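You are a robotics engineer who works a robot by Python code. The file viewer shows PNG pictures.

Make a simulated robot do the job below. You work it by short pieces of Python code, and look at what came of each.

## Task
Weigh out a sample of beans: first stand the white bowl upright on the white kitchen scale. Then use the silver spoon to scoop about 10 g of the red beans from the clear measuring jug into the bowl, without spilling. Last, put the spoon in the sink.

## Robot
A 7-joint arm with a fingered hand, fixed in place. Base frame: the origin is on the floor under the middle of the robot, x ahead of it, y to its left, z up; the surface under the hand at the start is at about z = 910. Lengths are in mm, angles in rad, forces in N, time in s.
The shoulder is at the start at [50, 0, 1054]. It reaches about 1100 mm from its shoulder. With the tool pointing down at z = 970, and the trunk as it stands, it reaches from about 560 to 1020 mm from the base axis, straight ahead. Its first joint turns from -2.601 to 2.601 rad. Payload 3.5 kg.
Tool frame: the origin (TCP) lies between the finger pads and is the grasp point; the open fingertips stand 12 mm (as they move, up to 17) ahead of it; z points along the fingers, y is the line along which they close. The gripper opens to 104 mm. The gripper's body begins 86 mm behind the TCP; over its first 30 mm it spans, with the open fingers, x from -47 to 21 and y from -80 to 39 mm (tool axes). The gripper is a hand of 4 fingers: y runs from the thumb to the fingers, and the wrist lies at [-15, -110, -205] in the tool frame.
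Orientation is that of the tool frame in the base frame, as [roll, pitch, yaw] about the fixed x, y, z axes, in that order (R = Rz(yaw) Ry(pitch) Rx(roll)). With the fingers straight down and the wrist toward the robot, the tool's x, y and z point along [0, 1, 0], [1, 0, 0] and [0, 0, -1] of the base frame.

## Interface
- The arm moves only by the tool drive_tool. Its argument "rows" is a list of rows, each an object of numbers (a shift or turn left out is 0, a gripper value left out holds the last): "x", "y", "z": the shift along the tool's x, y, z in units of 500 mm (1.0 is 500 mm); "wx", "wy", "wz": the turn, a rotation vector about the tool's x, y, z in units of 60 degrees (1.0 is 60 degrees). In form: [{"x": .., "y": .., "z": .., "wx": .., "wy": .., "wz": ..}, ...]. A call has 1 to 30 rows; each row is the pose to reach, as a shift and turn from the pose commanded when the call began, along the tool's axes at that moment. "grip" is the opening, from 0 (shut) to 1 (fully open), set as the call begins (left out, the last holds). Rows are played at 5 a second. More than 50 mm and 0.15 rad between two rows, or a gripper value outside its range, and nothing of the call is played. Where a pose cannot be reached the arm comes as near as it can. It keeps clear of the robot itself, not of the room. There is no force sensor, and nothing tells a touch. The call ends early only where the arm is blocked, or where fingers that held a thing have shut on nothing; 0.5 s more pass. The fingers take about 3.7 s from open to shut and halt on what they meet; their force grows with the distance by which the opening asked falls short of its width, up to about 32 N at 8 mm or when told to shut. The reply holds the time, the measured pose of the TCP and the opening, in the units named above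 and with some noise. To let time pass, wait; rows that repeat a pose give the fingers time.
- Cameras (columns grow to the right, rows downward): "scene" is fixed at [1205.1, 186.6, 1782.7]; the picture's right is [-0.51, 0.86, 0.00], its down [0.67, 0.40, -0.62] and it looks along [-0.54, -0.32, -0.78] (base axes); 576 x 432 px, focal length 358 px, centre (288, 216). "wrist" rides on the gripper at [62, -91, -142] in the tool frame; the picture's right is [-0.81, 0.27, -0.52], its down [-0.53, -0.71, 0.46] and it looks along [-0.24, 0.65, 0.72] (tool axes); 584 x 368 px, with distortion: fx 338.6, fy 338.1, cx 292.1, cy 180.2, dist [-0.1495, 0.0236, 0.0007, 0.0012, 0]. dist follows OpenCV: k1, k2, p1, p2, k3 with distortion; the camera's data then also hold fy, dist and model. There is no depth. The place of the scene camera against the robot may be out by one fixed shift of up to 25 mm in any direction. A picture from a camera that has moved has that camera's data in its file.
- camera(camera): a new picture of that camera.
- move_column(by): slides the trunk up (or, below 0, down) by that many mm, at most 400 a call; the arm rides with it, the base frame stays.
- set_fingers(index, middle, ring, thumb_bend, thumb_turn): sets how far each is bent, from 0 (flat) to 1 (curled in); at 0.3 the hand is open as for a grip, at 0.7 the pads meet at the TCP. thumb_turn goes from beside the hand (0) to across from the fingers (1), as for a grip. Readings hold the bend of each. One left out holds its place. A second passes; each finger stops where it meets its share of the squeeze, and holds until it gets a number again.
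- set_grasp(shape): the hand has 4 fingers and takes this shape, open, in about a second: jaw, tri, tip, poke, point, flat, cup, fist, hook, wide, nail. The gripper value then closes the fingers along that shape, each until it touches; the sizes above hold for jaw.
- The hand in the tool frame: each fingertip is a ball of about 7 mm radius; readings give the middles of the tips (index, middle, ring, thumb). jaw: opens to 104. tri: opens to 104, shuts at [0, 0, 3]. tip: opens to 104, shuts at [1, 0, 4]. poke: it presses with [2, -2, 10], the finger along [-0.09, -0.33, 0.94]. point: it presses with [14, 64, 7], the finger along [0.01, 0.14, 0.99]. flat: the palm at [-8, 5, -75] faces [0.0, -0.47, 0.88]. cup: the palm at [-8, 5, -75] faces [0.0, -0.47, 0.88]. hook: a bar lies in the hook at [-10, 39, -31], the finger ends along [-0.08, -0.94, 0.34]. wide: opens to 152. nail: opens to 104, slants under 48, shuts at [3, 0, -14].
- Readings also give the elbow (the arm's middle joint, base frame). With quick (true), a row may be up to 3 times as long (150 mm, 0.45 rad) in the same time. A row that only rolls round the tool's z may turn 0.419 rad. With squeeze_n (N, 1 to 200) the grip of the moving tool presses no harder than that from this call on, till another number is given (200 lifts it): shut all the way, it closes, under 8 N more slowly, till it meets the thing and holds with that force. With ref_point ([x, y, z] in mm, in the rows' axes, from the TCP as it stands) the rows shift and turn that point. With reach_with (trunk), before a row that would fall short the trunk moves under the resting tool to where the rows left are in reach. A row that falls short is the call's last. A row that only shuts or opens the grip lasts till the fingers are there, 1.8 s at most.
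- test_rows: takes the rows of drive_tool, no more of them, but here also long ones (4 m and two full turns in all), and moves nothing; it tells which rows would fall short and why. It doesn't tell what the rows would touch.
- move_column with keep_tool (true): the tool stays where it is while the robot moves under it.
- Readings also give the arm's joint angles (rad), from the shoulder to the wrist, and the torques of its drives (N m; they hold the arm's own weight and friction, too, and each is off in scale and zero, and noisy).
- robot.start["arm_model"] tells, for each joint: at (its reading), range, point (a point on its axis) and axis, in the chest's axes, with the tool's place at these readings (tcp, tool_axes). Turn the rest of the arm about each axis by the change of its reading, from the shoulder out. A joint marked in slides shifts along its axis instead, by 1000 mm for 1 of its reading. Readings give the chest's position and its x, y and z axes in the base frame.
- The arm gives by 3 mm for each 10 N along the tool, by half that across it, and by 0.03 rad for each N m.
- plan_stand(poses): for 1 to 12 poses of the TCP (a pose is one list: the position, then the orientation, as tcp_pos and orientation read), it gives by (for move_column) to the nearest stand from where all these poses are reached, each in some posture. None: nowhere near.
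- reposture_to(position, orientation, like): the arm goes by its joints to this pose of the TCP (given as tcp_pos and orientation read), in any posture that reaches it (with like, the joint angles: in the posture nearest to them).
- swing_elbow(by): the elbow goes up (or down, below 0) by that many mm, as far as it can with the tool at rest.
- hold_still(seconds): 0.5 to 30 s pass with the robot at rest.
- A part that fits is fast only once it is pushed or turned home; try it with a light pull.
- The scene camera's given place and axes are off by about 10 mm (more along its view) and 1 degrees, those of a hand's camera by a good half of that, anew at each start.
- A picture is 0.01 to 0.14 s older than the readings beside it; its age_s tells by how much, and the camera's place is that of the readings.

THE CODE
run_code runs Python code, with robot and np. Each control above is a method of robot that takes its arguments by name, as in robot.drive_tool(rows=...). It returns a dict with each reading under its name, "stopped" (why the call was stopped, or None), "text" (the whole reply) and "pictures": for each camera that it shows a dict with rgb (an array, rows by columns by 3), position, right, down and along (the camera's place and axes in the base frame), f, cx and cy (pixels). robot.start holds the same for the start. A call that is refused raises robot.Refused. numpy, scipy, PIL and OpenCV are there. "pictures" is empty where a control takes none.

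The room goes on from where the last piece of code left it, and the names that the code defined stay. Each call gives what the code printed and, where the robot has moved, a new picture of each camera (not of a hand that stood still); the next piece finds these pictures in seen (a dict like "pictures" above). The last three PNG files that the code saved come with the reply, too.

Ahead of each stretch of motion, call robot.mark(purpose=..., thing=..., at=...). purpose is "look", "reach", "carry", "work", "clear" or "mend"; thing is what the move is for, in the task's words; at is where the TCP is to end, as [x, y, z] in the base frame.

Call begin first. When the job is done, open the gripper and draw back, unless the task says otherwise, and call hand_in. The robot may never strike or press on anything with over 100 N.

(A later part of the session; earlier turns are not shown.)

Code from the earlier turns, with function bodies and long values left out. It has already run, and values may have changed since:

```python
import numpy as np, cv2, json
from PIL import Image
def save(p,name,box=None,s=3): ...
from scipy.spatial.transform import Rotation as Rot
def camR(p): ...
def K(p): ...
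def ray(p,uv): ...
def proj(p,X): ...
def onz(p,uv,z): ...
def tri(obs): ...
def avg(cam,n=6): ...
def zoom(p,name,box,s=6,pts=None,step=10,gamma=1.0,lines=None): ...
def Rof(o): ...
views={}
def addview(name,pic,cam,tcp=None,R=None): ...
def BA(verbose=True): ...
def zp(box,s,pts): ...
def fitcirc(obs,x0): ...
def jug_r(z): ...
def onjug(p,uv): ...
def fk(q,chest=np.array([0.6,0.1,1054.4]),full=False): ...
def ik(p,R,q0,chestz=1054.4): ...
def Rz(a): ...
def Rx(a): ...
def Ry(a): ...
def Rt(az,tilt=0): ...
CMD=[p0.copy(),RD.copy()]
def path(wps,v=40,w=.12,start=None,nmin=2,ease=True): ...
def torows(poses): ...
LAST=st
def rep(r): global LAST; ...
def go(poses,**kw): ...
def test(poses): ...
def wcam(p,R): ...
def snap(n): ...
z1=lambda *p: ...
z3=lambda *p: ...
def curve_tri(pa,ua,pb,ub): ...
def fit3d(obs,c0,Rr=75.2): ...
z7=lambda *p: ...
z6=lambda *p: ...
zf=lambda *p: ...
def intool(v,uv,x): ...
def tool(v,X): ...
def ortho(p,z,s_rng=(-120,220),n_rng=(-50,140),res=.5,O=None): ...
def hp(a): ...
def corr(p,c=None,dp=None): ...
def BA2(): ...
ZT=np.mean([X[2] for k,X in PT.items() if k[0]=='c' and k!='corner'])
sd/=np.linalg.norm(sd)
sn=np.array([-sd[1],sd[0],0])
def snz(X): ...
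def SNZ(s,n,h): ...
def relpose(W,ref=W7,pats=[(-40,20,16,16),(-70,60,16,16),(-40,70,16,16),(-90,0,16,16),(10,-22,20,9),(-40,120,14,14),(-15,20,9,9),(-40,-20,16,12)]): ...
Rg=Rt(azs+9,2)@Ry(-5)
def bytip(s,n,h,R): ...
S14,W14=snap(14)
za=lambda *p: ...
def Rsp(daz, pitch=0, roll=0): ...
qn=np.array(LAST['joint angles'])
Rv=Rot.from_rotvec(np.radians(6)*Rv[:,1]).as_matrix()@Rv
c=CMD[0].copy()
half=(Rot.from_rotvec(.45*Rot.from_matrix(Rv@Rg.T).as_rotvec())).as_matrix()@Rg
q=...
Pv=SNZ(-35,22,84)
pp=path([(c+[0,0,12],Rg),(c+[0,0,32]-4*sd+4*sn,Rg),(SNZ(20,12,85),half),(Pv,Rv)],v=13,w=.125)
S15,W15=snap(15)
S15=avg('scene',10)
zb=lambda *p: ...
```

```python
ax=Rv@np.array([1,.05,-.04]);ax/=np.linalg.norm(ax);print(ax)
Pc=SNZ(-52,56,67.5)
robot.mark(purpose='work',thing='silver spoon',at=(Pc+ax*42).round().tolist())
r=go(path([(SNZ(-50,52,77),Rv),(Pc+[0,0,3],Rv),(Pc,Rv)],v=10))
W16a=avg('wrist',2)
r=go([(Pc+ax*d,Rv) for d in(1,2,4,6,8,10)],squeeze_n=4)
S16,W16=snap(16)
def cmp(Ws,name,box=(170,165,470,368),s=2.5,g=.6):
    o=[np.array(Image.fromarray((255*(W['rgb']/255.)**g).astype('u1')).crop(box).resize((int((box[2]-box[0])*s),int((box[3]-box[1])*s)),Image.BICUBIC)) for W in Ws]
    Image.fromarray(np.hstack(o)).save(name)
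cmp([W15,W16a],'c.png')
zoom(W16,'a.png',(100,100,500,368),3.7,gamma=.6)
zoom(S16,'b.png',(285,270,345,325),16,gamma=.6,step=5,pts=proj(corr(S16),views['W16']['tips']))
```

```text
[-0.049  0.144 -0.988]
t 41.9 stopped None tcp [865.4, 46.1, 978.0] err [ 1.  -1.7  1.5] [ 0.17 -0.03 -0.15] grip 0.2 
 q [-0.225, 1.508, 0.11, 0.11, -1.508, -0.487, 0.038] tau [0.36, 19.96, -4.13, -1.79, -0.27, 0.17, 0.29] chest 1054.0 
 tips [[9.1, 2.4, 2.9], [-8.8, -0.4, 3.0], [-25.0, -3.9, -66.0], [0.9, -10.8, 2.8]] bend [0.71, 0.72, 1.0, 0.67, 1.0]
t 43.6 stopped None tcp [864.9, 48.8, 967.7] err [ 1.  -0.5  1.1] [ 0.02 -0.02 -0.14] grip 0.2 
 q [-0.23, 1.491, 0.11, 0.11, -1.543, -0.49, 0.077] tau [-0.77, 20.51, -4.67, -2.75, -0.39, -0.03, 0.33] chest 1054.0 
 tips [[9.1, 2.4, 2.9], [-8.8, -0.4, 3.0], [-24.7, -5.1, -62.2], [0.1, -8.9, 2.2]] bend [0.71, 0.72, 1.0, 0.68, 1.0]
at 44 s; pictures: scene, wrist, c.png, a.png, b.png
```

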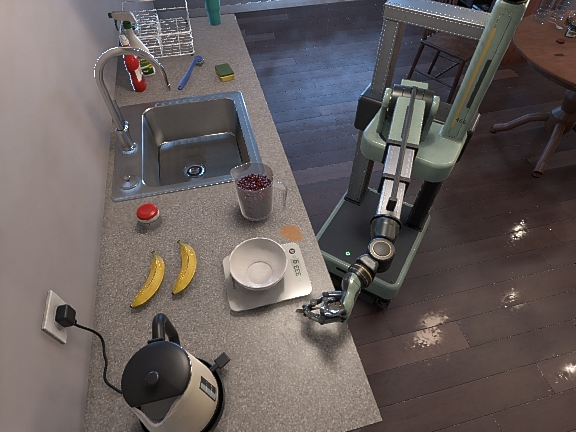

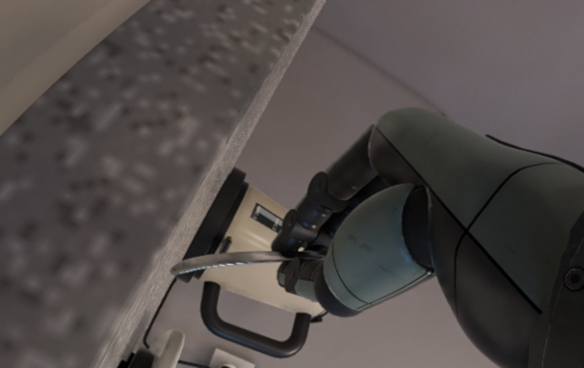

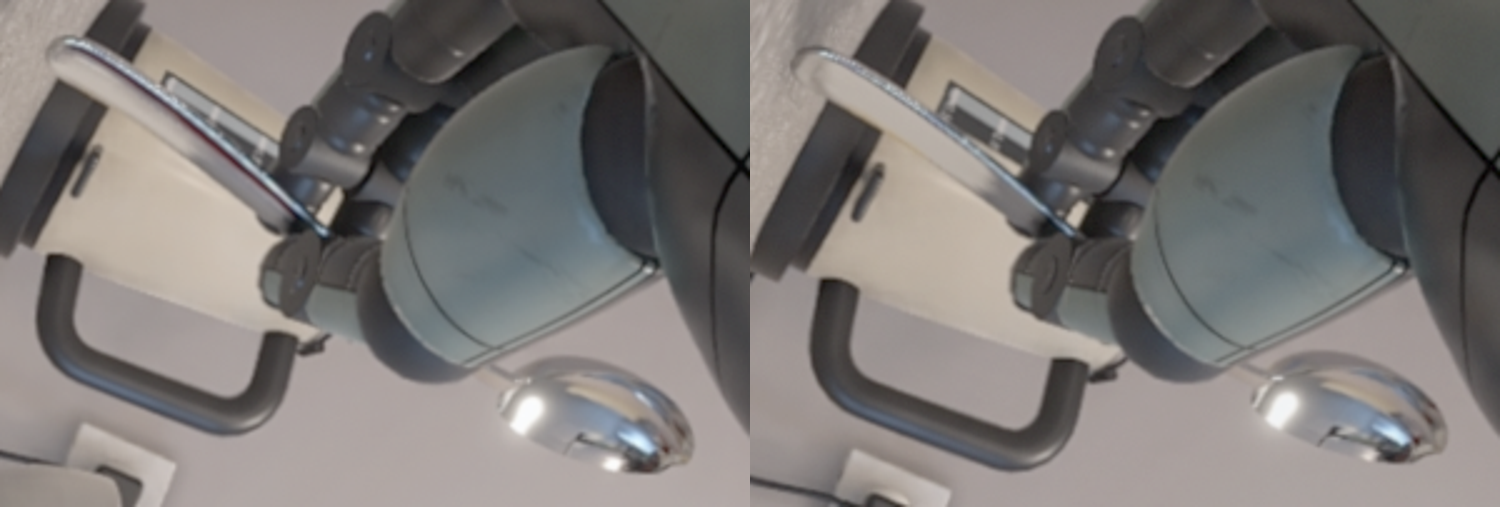

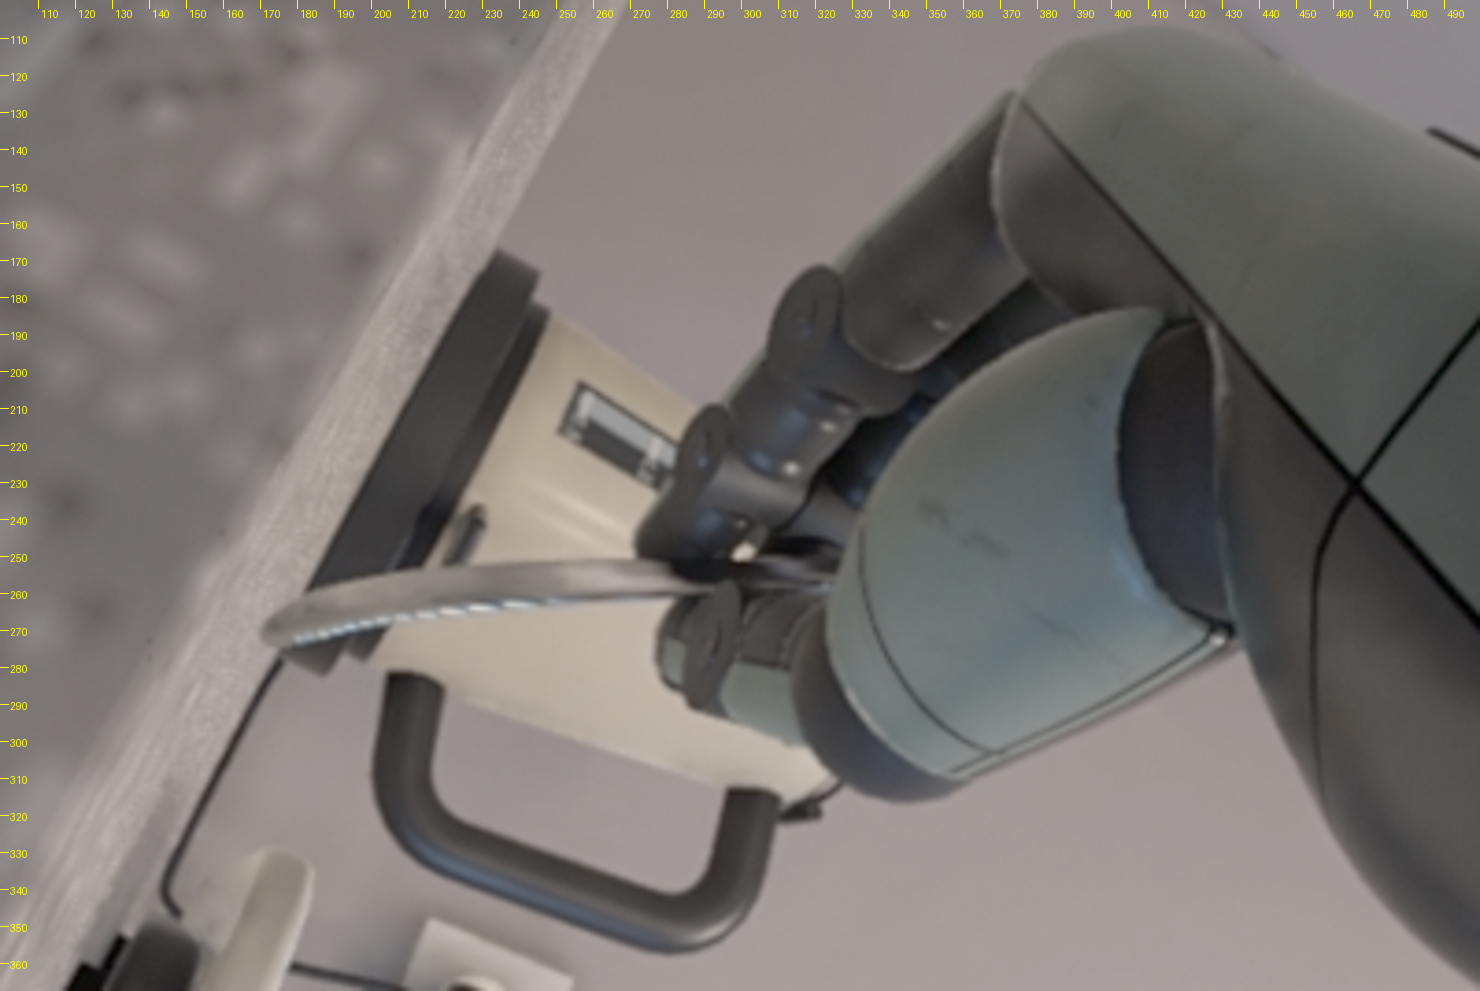

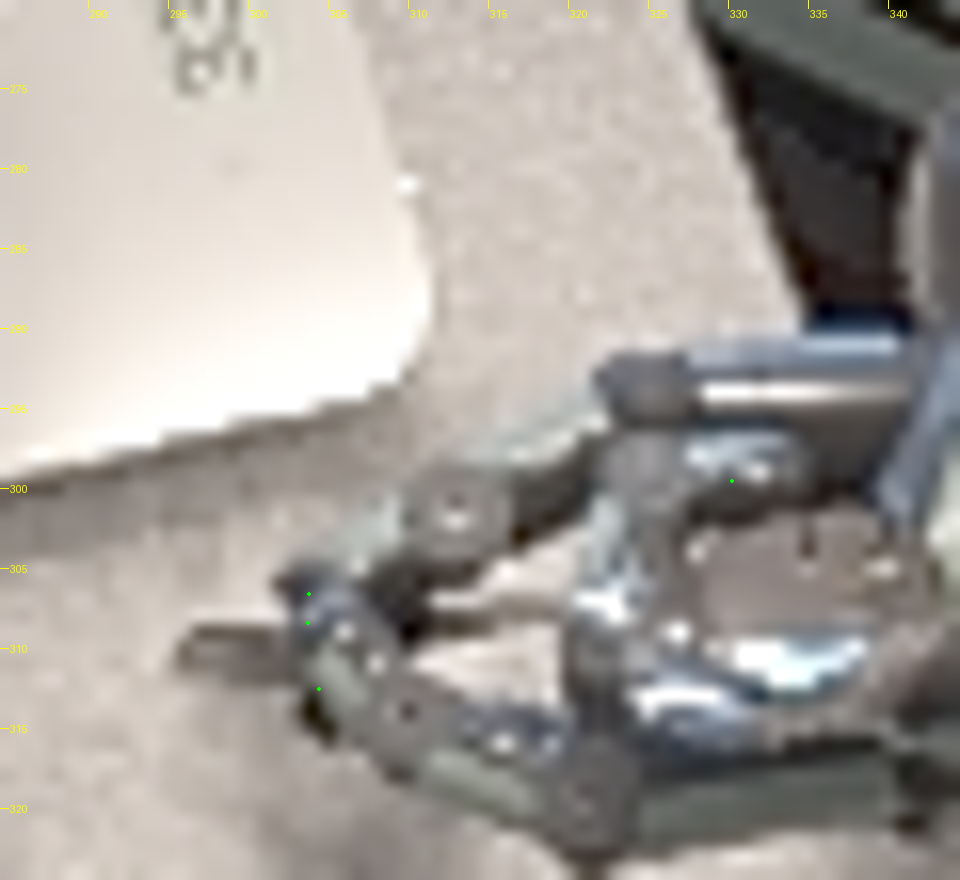

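```python
S16=avg('scene',10);views['S16']['pic']=S16
zc=lambda *p: tuple(zp((285,270),16,[p])[0])
X,e=tri([(corr(S16),zc(175,655)),(corr(W16),za(261,632))]);print('end',snz(X),e,tool('W16',X))
def line_tri(pa,ua,pb,ub):
    n=np.cross(*ray(corr(pb),ub));o=corr(pb)['position'];q=corr(pa);r=ray(q,ua)
    return q['position']+r*(((o-q['position'])@n)/(r@n))[:,None]
L=line_tri(W16,[za(300,620),za(400,600),za(500,587),za(600,581),za(700,578),za(800,578)],S16,[zc(230,652),zc(510,612)])
print(tool('W16',L),snz(L))
zoom(S16,'b.png',(290,280,360,330),18,gamma=.6,step=5)
zoom(W16,'a.png',(230,200,400,320),8,gamma=.45,step=5,pts=proj(corr(W16),views['W16']['tips']))
```

```text
end [[-21.7  74.   -0.2]] [1.9, 1.9] [ 54.3 -28.2  25.7]
[[ 48.8 -23.1  33.3]
 [ 39.3 -18.8  19.3]
 [ 29.3 -14.3   9.3]
 [ 18.4  -9.4   2.6]
 [  6.6  -4.2  -2.8]
 [ -6.2   1.4  -7.1]] [[-26.   82.6   4.4]
 [-31.5  70.2  15.4]
 [-36.7  61.8  26.4]
 [-42.1  56.7  38. ]
 [-47.6  53.   50.2]
 [-53.4  50.7  63.5]]
at 44 s; pictures: b.png, a.png
```

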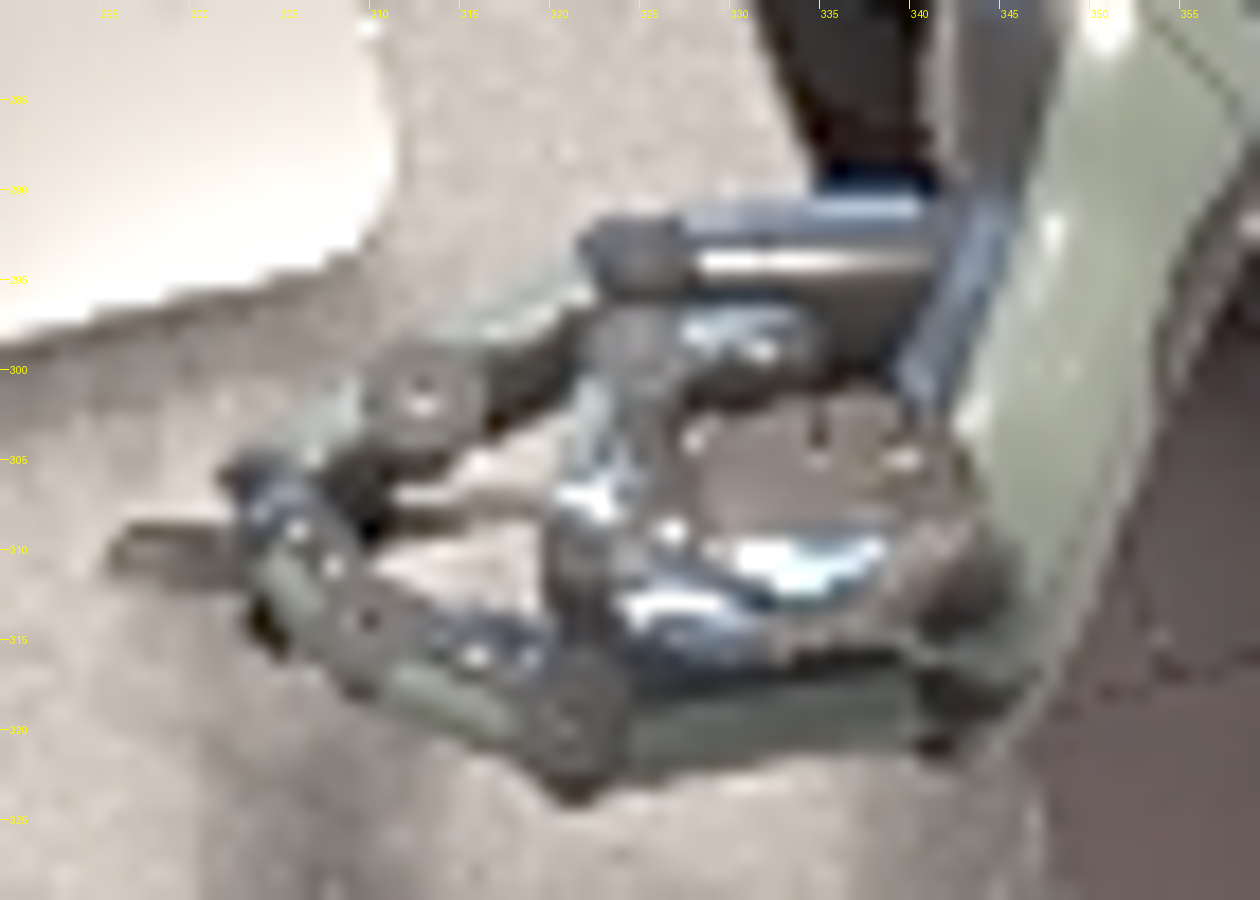

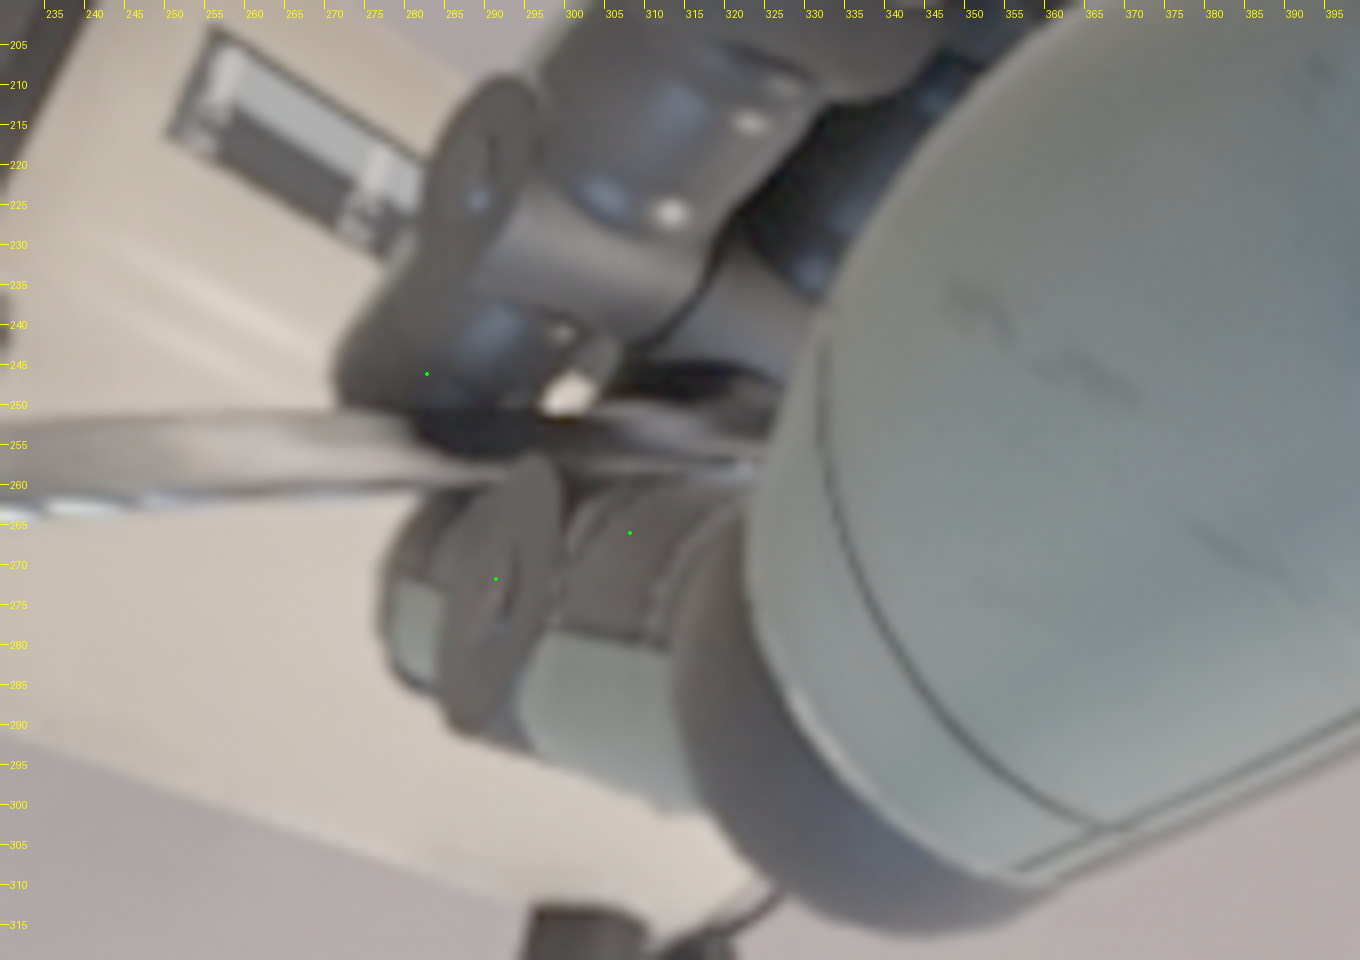

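```python
dirt=np.array([-.81,.40,-.43]);pin=np.array([5,-3.5,0]);endt=np.array([54,-28,26.]);tipt=pin+128*dirt
print('check tip px',proj(corr(S16),views['S16']['tcp']+views['S16']['R']@tipt))
Rl=Rt(-6,-38)
Pl=SNZ(-72,22,26)
def slerp(A,B,t): return Rot.from_rotvec(t*Rot.from_matrix(B@A.T).as_rotvec()).as_matrix()@A
pp=path([(CMD[0]+[0,0,9],slerp(Rv,Rl,.06)),(SNZ(-60,45,68),slerp(Rv,Rl,.4)),(Pl,Rl)],v=12,w=.12)
test(pp)
q=LAST['joint angles']
for a,b in pp:
    q,e=ik(a,b,q);print(snz(a)[0],q[4:],e,'end',snz(a+b@endt)[0],'tip',snz(a+b@tipt)[0],'cam',snz(a+b@[69,-90,-146])[0])
```

```text
check tip px [331.33 308.1 ]
every row is in reach
fingertips at the last pose, as now bent (base frame): [[857.0, 95.0, 933.0], [854.0, 77.0, 934.0], [889.0, 57.0, 989.0], [848.0, 87.0, 940.0]]
[-52.6  54.6  60.4] [-1.489 -0.506  0.041] 0.0 end [-22.9  70.6   3.5] tip [-104.3   17.7  165.3] cam [  21.4 -107.3   10.6]
[-52.6  54.6  66.6] [-1.335 -0.569 -0.06 ] 0.0 end [-22.6  65.1   8.6] tip [-105.1   27.6  174.1] cam [  13.1 -113.8   27.8]
[-53.   54.1  67.1] [-1.187 -0.657 -0.134] 0.0 end [-23.2  57.3   8.2] tip [-105.7   40.6  177.1] cam [   1.4 -121.    43.8]
[-54.   52.8  67.5] [-1.067 -0.75  -0.178] 0.0 end [-24.8  48.6   8.3] tip [-106.1   52.9  178.6] cam [ -11.2 -126.9   60.2]
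[-55.5  50.9  67.8] [-0.967 -0.843 -0.2  ] 0.0 end [-27.4  39.4   9. ] tip [-106.    64.7  178.7] cam [ -24.3 -131.    76.9]
[-57.2  48.8  67.9] [-0.88  -0.935 -0.208] 0.0 end [-30.6  30.   10.3] tip [-105.3   76.   177.4] cam [ -37.5 -133.2   93.8]
[-58.8  46.6  68. ] [-0.8   -1.024 -0.205] 0.0 end [-34.2  20.9  12.2] tip [-103.8   86.9  174.8] cam [ -50.5 -133.1  110.6]
[-60.3  44.6  68. ] [-0.726 -1.11  -0.194] 0.0 end [-38.   12.4  14.7] tip [-101.2   97.4  170.9] cam [ -62.8 -130.5  127. ]
[-61.5  42.7  67.3] [-0.654 -1.192 -0.176] 0.0 end [-42.1   4.3  17.1] tip [-97.7 107.3 165. ] cam [ -74.5 -125.7  142.4]
[-62.8  40.7  65.5] [-0.585 -1.27  -0.152] 0.0 end [-46.5  -3.3  19. ] tip [-93.5 116.3 157.1] cam [ -85.5 -118.8  156.1]
[-64.   38.7  62.9] [-0.516 -1.342 -0.123] 0.0 end [-51.1 -10.5  20.6] tip [-88.7 124.2 147.3] cam [ -95.6 -110.   168.1]
[-65.2  36.5  59.5] [-0.446 -1.411 -0.089] 0.0 end [-56.  -17.1  21.9] tip [-83.3 130.9 135.7] cam [-104.9  -99.4  178.3]
[-66.4  34.3  55.3] [-0.376 -1.474 -0.051] 0.0 end [-61.1 -23.1  22.8] tip [-77.5 136.3 122.5] cam [-113.1  -87.3  186.6]
[-67.5  32.   50.5] [-0.304 -1.532 -0.01 ] 0.0 end [-66.3 -28.4  23.4] tip [-71.3 140.3 108. ] cam [-120.3  -73.6  192.8]
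[-68.7  29.6  45.1] [-0.23  -1.586  0.035] 0.0 end [-71.6 -32.9  23.7] tip [-64.8 142.8  92.2] cam [-126.2  -58.8  196.9]
[-69.8  27.1  39.1] [-0.154 -1.634  0.082] 0.0 end [-77.  -36.8  23.7] tip [-58.1 143.7  75.5] cam [-130.9  -42.9  198.9]
[-70.9  24.6  32.7] [-0.076 -1.678  0.132] 0.0 end [-82.3 -39.9  23.4] tip [-51.4 143.   58. ] cam [-134.3  -26.3  198.8]
[-71.7  22.7  27.7] [-0.017 -1.708  0.171] 0.0 end [-86.3 -41.7  22.9] tip [-46.3 141.5  44.5] cam [-136.   -13.4  197.2]
[-72.  22.  26.] [ 0.003 -1.717  0.185] 0.0 end [-87.6 -42.2  22.8] tip [-44.7 140.7  40. ] cam [-136.4   -9.1  196.5]
at 44 s; pictures: scene, wrist
```

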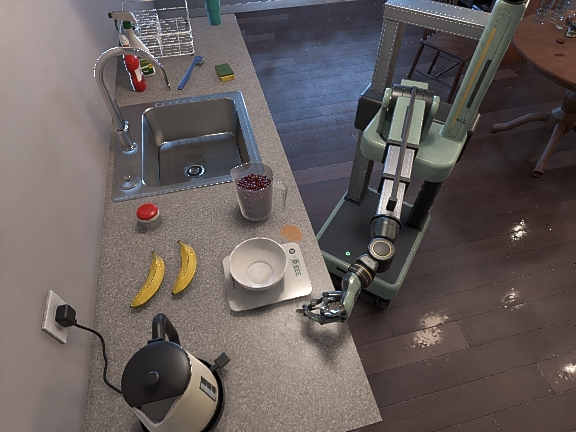

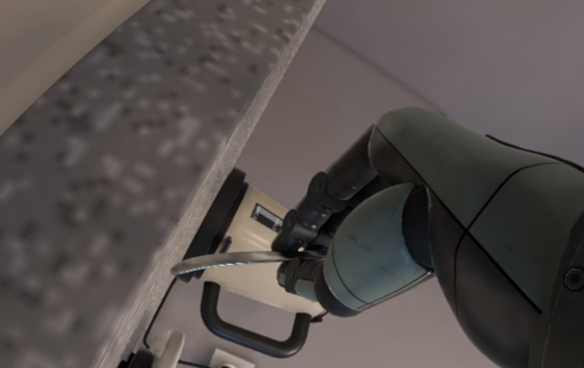

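```python
Rl=Rt(-10,-38)@Ry(6)
Pl=SNZ(-72,30,28)
robot.mark(purpose='mend',thing='silver spoon',at=Pl.round().tolist())
pp=path([(CMD[0]+[0,0,9],slerp(Rv,Rl,.06)),(SNZ(-60,50,69),slerp(Rv,Rl,.4)),(Pl,Rl)],v=12,w=.12)
r=go(pp,squeeze_n=8)
S17,W17=snap(17)
zoom(W17,'a.png',(100,100,500,368),3.7,gamma=.6)
zoom(S17,'b.png',(250,280,370,360),10,gamma=.7,step=5,pts=proj(corr(S17),views['W17']['tips']))
```

```text
t 48.1 stopped None tcp [862.7, 80.7, 937.5] err [1.4 0.2 0.5] [0.04 0.27 0.04] grip 0.2 
 q [-0.045, 1.703, 0.227, 0.227, 0.087, -1.702, 0.293] tau [0.25, 25.95, 5.84, 1.75, 0.26, -0.04, 0.22] chest 1053.5 
 tips [[8.3, -0.8, 3.2], [-8.7, 1.6, 3.5], [-25.1, -6.2, -60.6], [-1.0, -8.0, 2.7]] bend [0.71, 0.71, 0.99, 0.7, 1.0]
at 48 s; pictures: scene, wrist, a.png, b.png
```

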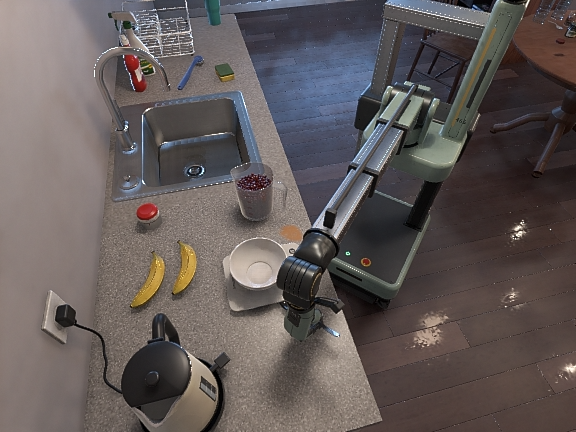

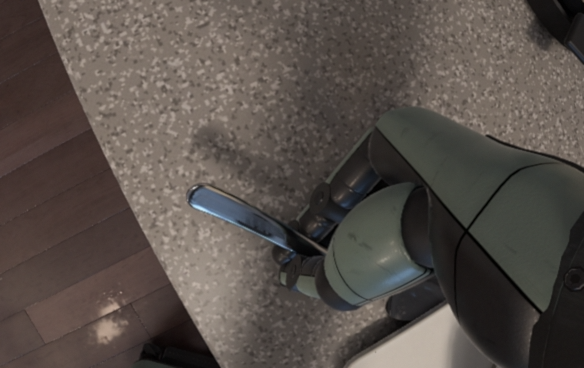

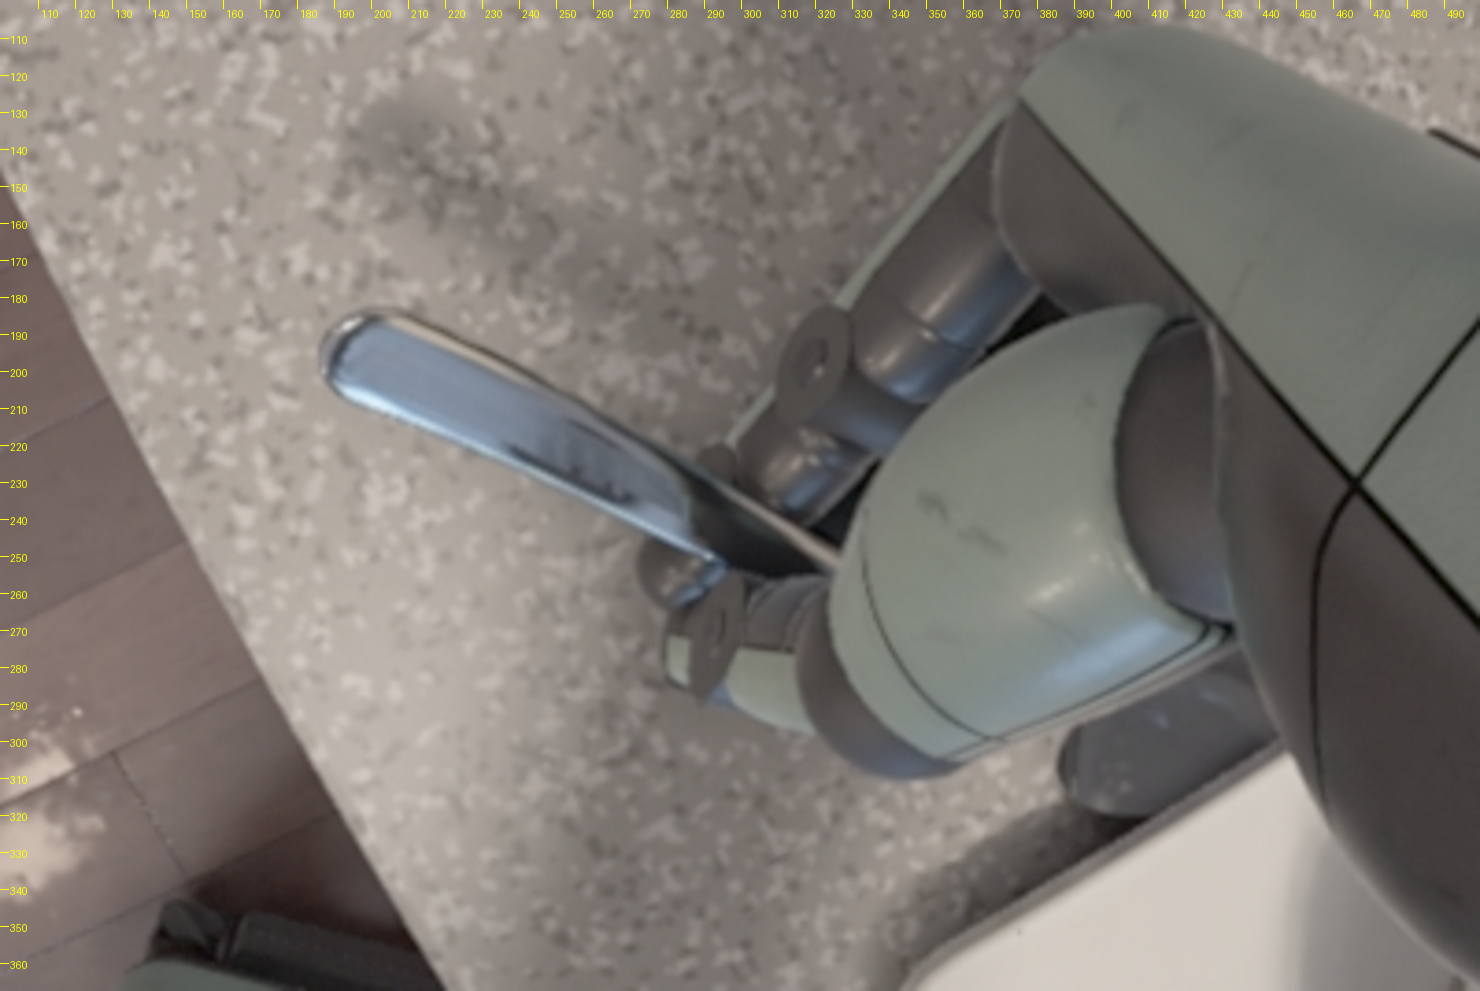

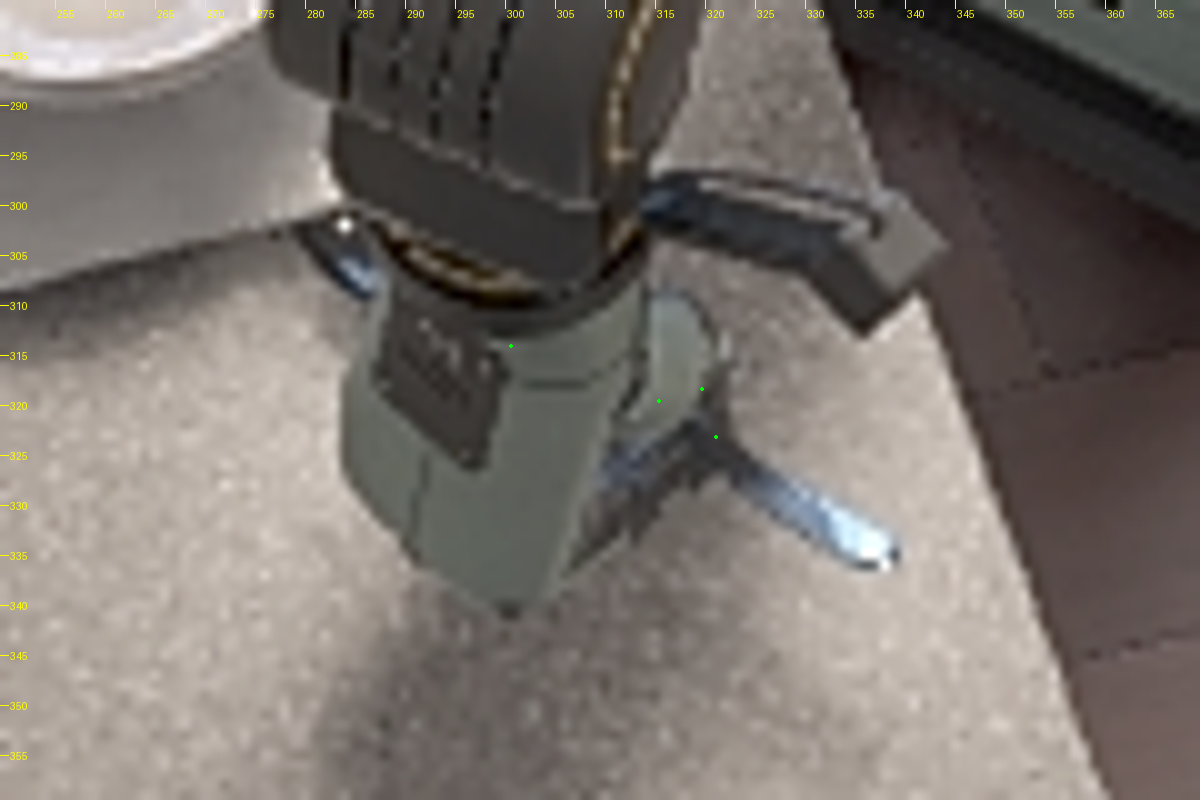

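```python
zd=lambda *p: tuple(zp((250,280),10,[p])[0])
X,e=tri([(corr(S17),zd(897,562)),(corr(W17),za(328,338))]);print('end',snz(X),e,tool('W17',X))
for h in(3,10): print('tip',snz(onz(corr(S17),zd(300,222),ZT+h)),'bowl',snz(onz(corr(W17),[za(1060,770),za(1130,816),za(1280,742)],ZT+h+5)))
ed=onz(corr(W17),[za(3,170),za(150,447),za(300,725),za(440,985)],ZT);print(snz(ed))
print(snz(onz(corr(S17),[zd(826,10),zd(965,410),zd(1108,795)],ZT)))
print(snz(views['W17']['tips']))
zoom(W17,'a.png',(340,240,480,368),8,gamma=.55)
zoom(S17,'b.png',(265,285,315,325),20,gamma=.6,step=5)
```

```text
end [[-130.9   -2.9   63.5]] [0.3, 0.3] [ 67.2 -15.1 -24.6]
tip [[  7.  109.4   3. ]] bowl [[-10.8  69.2   8. ]
 [  4.3  77.9   8. ]
 [  6.8 110.1   8. ]]
tip [[  3.7 110.   10. ]] bowl [[-15.1  67.3  15. ]
 [ -0.5  75.8  15. ]
 [  1.9 106.8  15. ]]
[[-176.1  -48.2    0. ]
 [-126.4  -45.1    0. ]
 [ -75.   -43.4    0. ]
 [ -22.5  -43.6    0. ]]
[[  40.   -43.     0. ]
 [ -76.2  -45.6    0. ]
 [-173.7  -49.8    0. ]]
[[-80.8  23.   28.1]
 [-67.7  33.7  25. ]
 [-68.7  73.2  78.6]
 [-69.7  23.9  32.2]]
at 48 s; pictures: a.png, b.png
```

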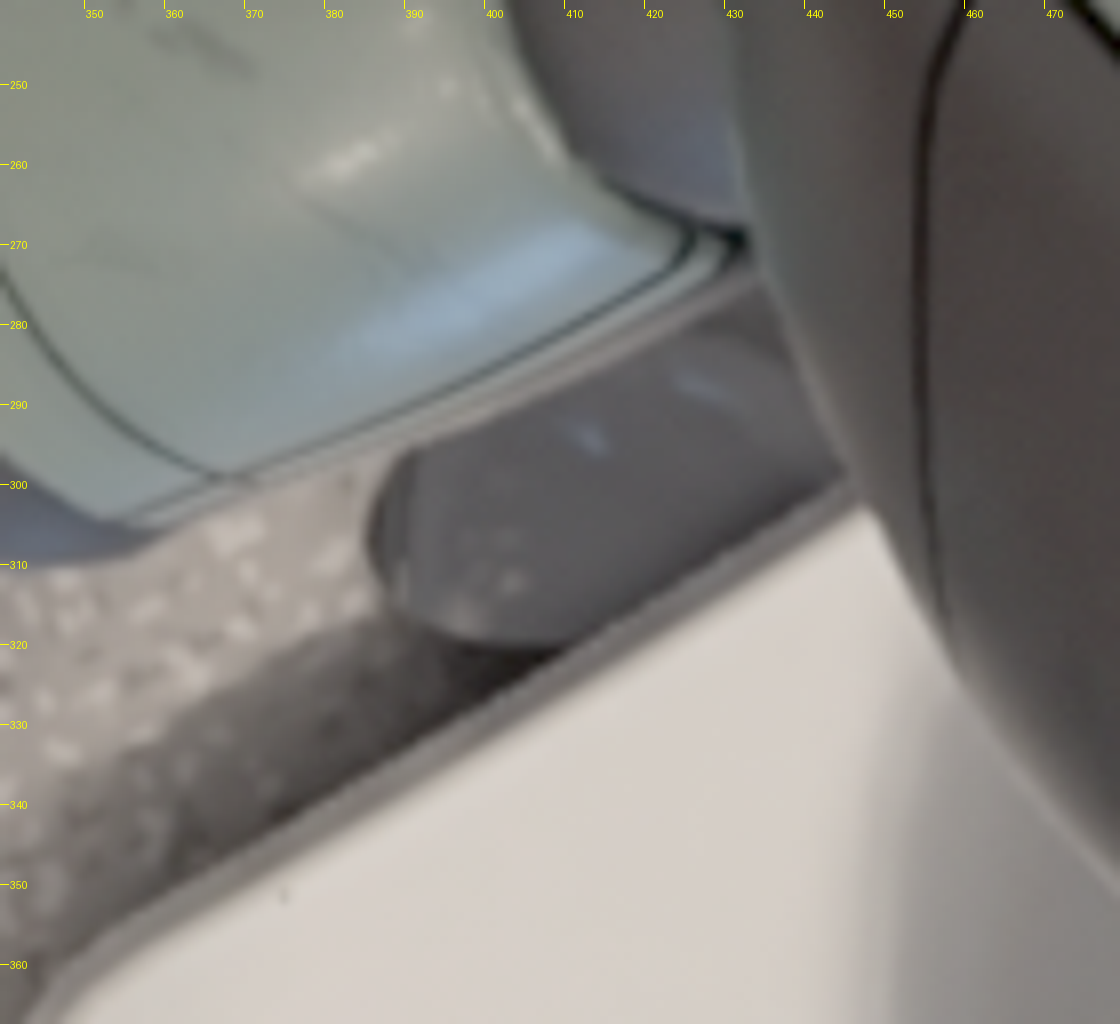

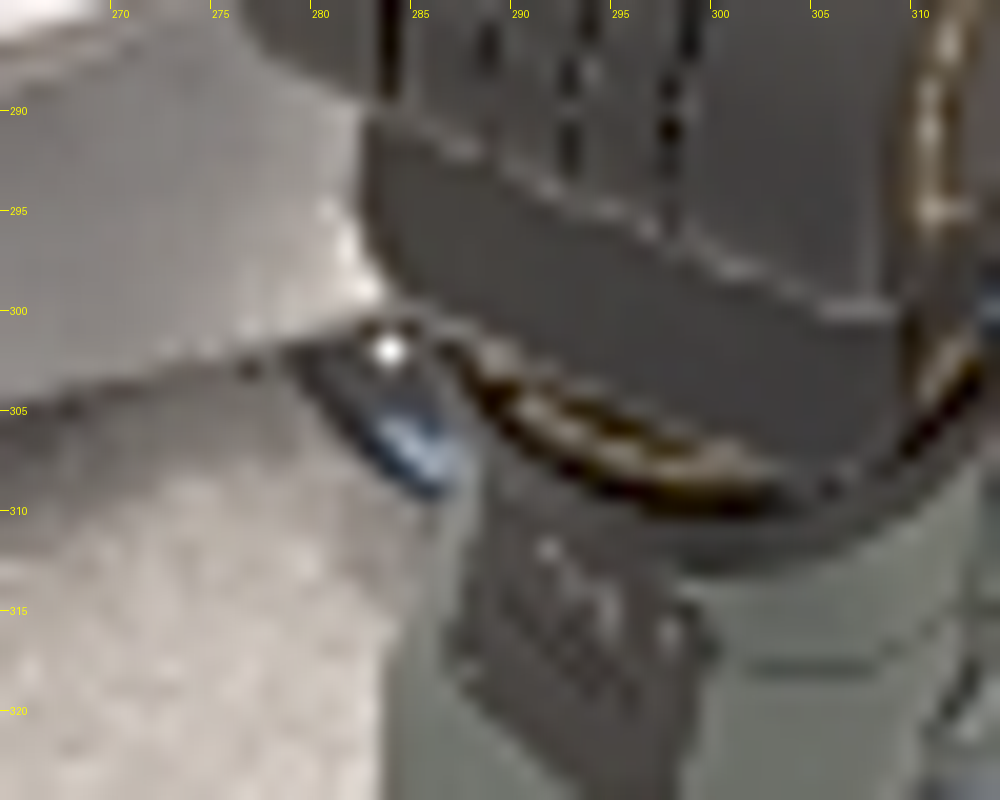

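```python
Rl2=Rt(16,-16)@Ry(-3);Pl2=SNZ(-70,-26,14)
robot.mark(purpose='mend',thing='silver spoon',at=Pl2.round().tolist())
pp=path([(SNZ(-80,18,24),slerp(Rl,Rl2,.15)),(SNZ(-78,-3,16),slerp(Rl,Rl2,.55)),(Pl2,Rl2)],v=7,w=.07)
r=go(pp)
S18,W18=snap(18)
zoom(W18,'a.png',(100,100,500,368),3.7,gamma=.6)
zoom(S18,'b.png',(270,270,390,360),10,gamma=.7,step=5,pts=proj(corr(S18),views['W18']['tips']))
```

```text
t 51.1 stopped None tcp [822.1, 119.2, 923.2] err [ 0.4 -0.9  0.2] [-0.2  -0.06 -0.03] grip 0.2 
 q [-0.141, 1.703, 0.169, 0.169, 0.005, -1.335, -0.162] tau [-1.23, 22.9, 5.99, 2.05, 0.01, 0.61, 0.23] chest 1053.5 
 tips [[8.2, -2.4, 2.9], [-9.3, -1.4, 4.2], [-25.1, -6.2, -60.6], [-1.2, -9.3, 2.7]] bend [0.71, 0.72, 0.99, 0.7, 1.0]
at 51 s; pictures: scene, wrist, a.png, b.png
```

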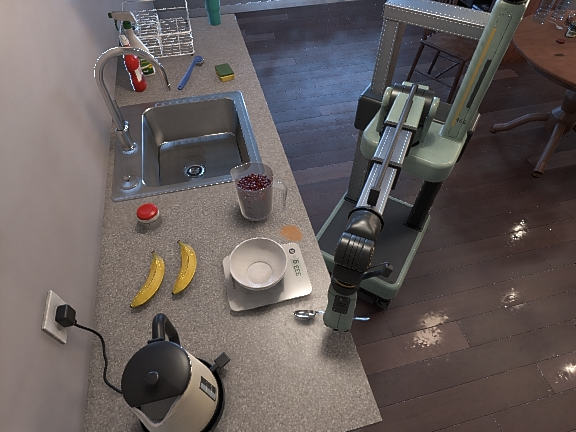

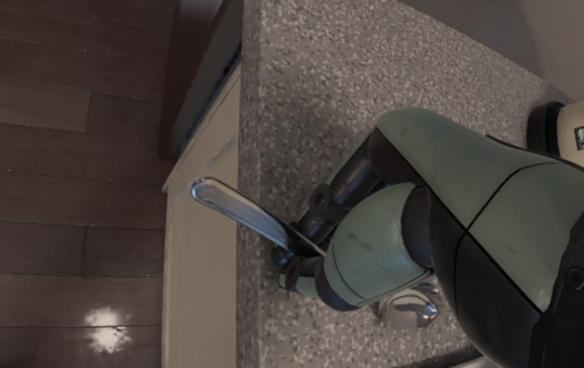

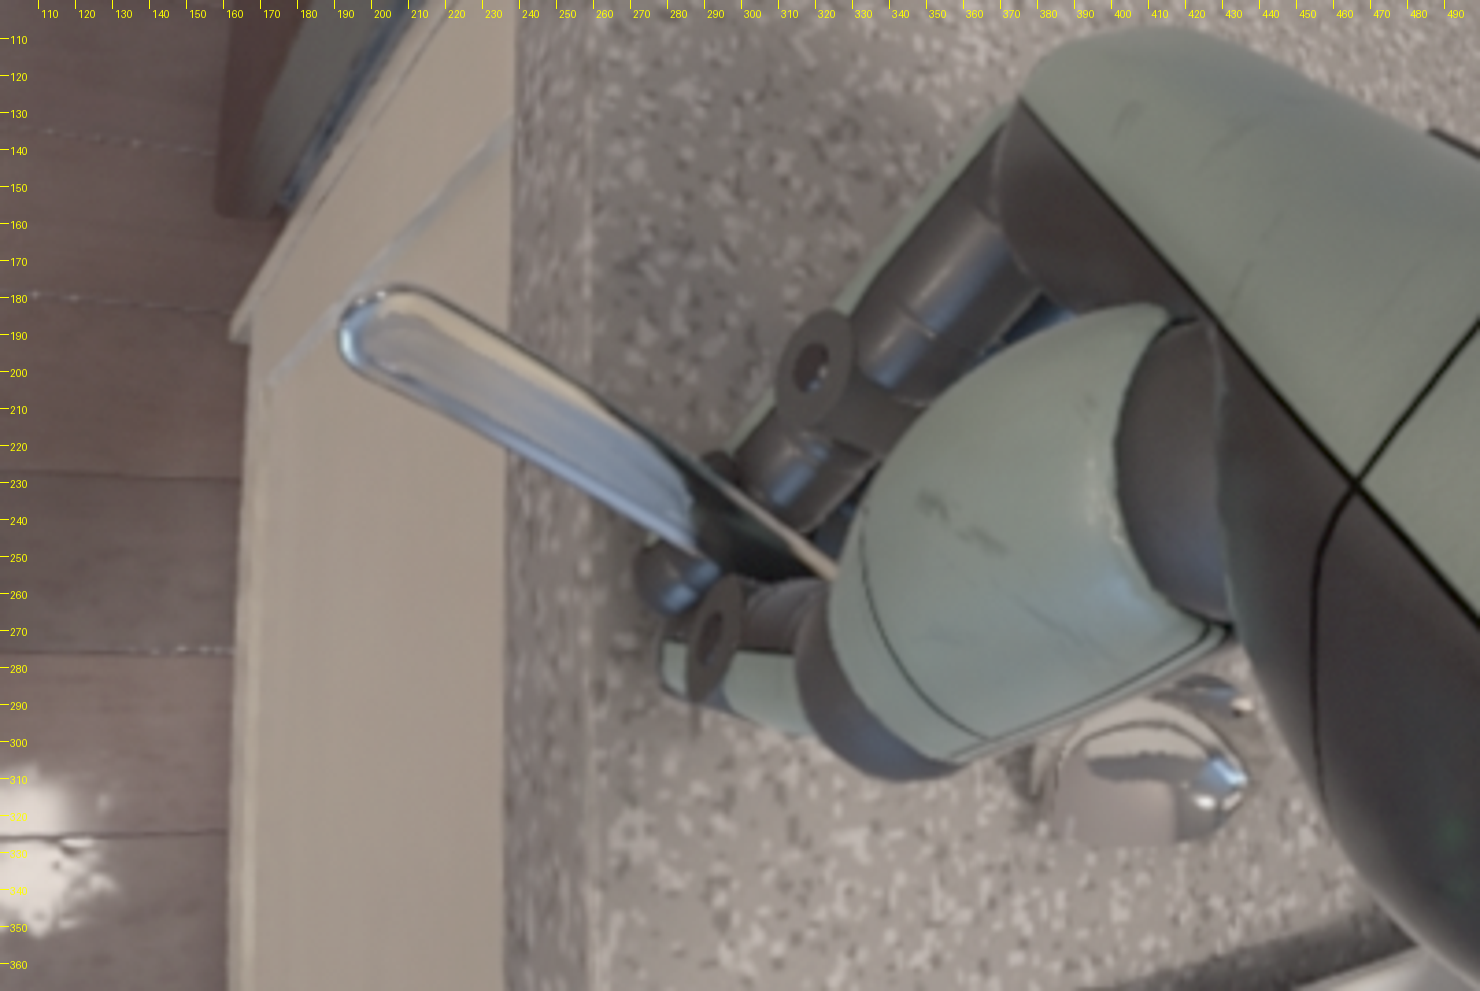

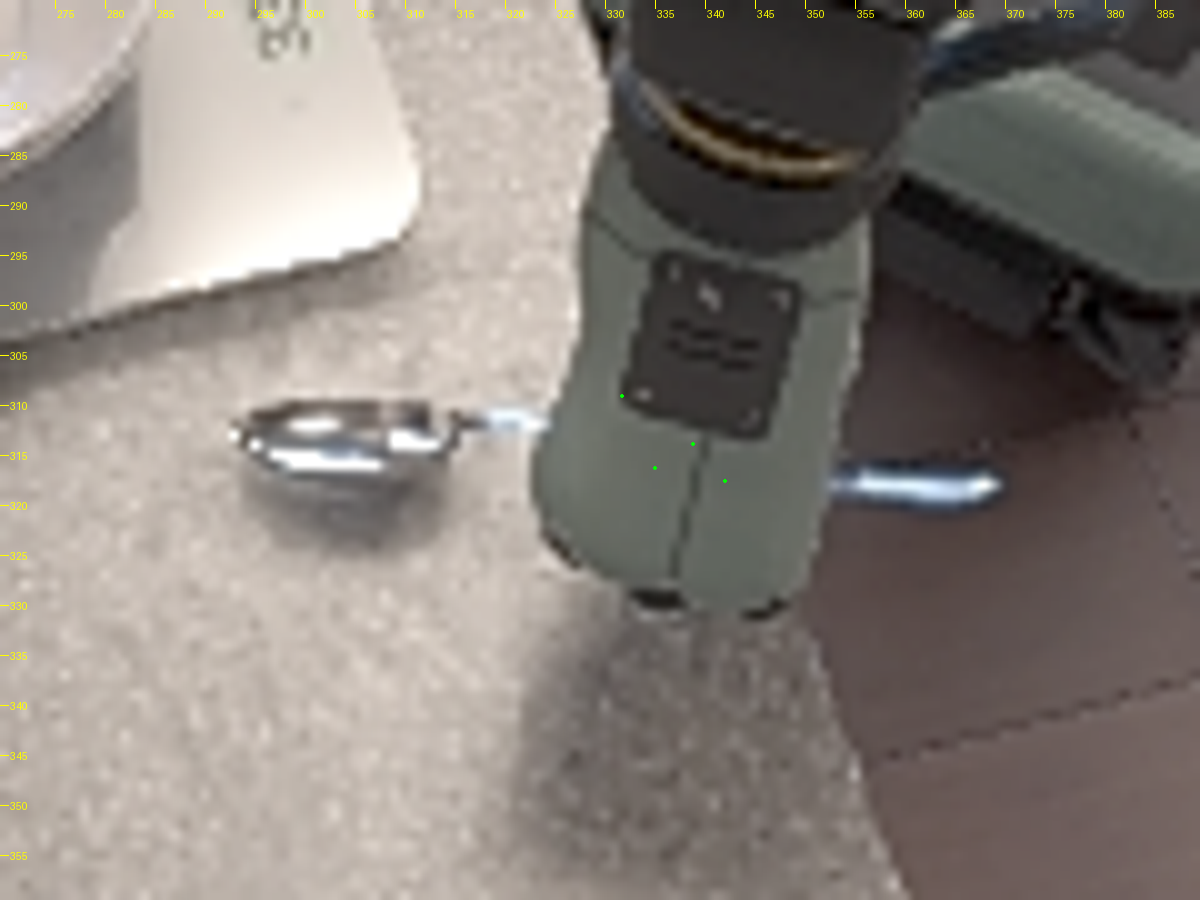

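```python
ze=lambda *p: tuple(zp((270,270),10,[p])[0])
Xe,e=tri([(corr(S18),ze(1003,485)),(corr(W18),za(343,318))]);print('end',snz(Xe),e,tool('W18',Xe))
Xt,e=tri([(corr(S18),ze(228,434)),(corr(W18),za(1247,790))]);print('tip',snz(Xt),e,tool('W18',Xt))
a,b=snz(Xe)[0],snz(Xt)[0];over=(-44.5-a[1])/(b[1]-a[1])*189;print('overhang',over)
if over<58:
    robot.mark(purpose='mend',thing='silver spoon',at=(Pl2-[0,0,2]).round().tolist())
    Rl3=Rt(16,-2)@Ry(-3)
    r=go([(Pl2-[0,0,2*t],slerp(Rl2,Rl3,t)) for t in(.1,.25,.45,.65,.85,1)],grip=0.3)
    S19,W19=snap(19)
    zoom(W19,'a.png',(100,100,500,368),3.7,gamma=.6)
    zoom(S19,'b.png',(270,270,390,360),10,gamma=.7,step=5,pts=proj(corr(S19),views['W19']['tips']))
```

```text
end [[-96.3 -91.8  42. ]] [1.9, 1.9] [ 68.5 -13.9 -29.1]
tip [[-33.4  84.2  10.9]] [0.1, 0.1] [-115.3   17.3    4.4]
overhang 50.793749999999996
t 52.7 stopped None tcp [822.4, 119.0, 923.6] err [ 0.7 -1.1  2.6] [ 0.13 -0.16 -0.04] grip 31.8 
 q [-0.127, 1.686, 0.141, 0.141, 0.054, -1.073, -0.182] tau [-0.56, 19.52, 2.84, -0.15, 0.03, 0.33, 0.29] chest 1053.5 
 tips [[9.0, 23.4, 4.1], [-8.1, 23.0, 4.5], [-24.5, -7.5, -55.0], [0.1, -24.3, 3.4]] bend [0.58, 0.58, 0.95, 0.57, 1.0]
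at 53 s; pictures: scene, wrist, a.png, b.png
```

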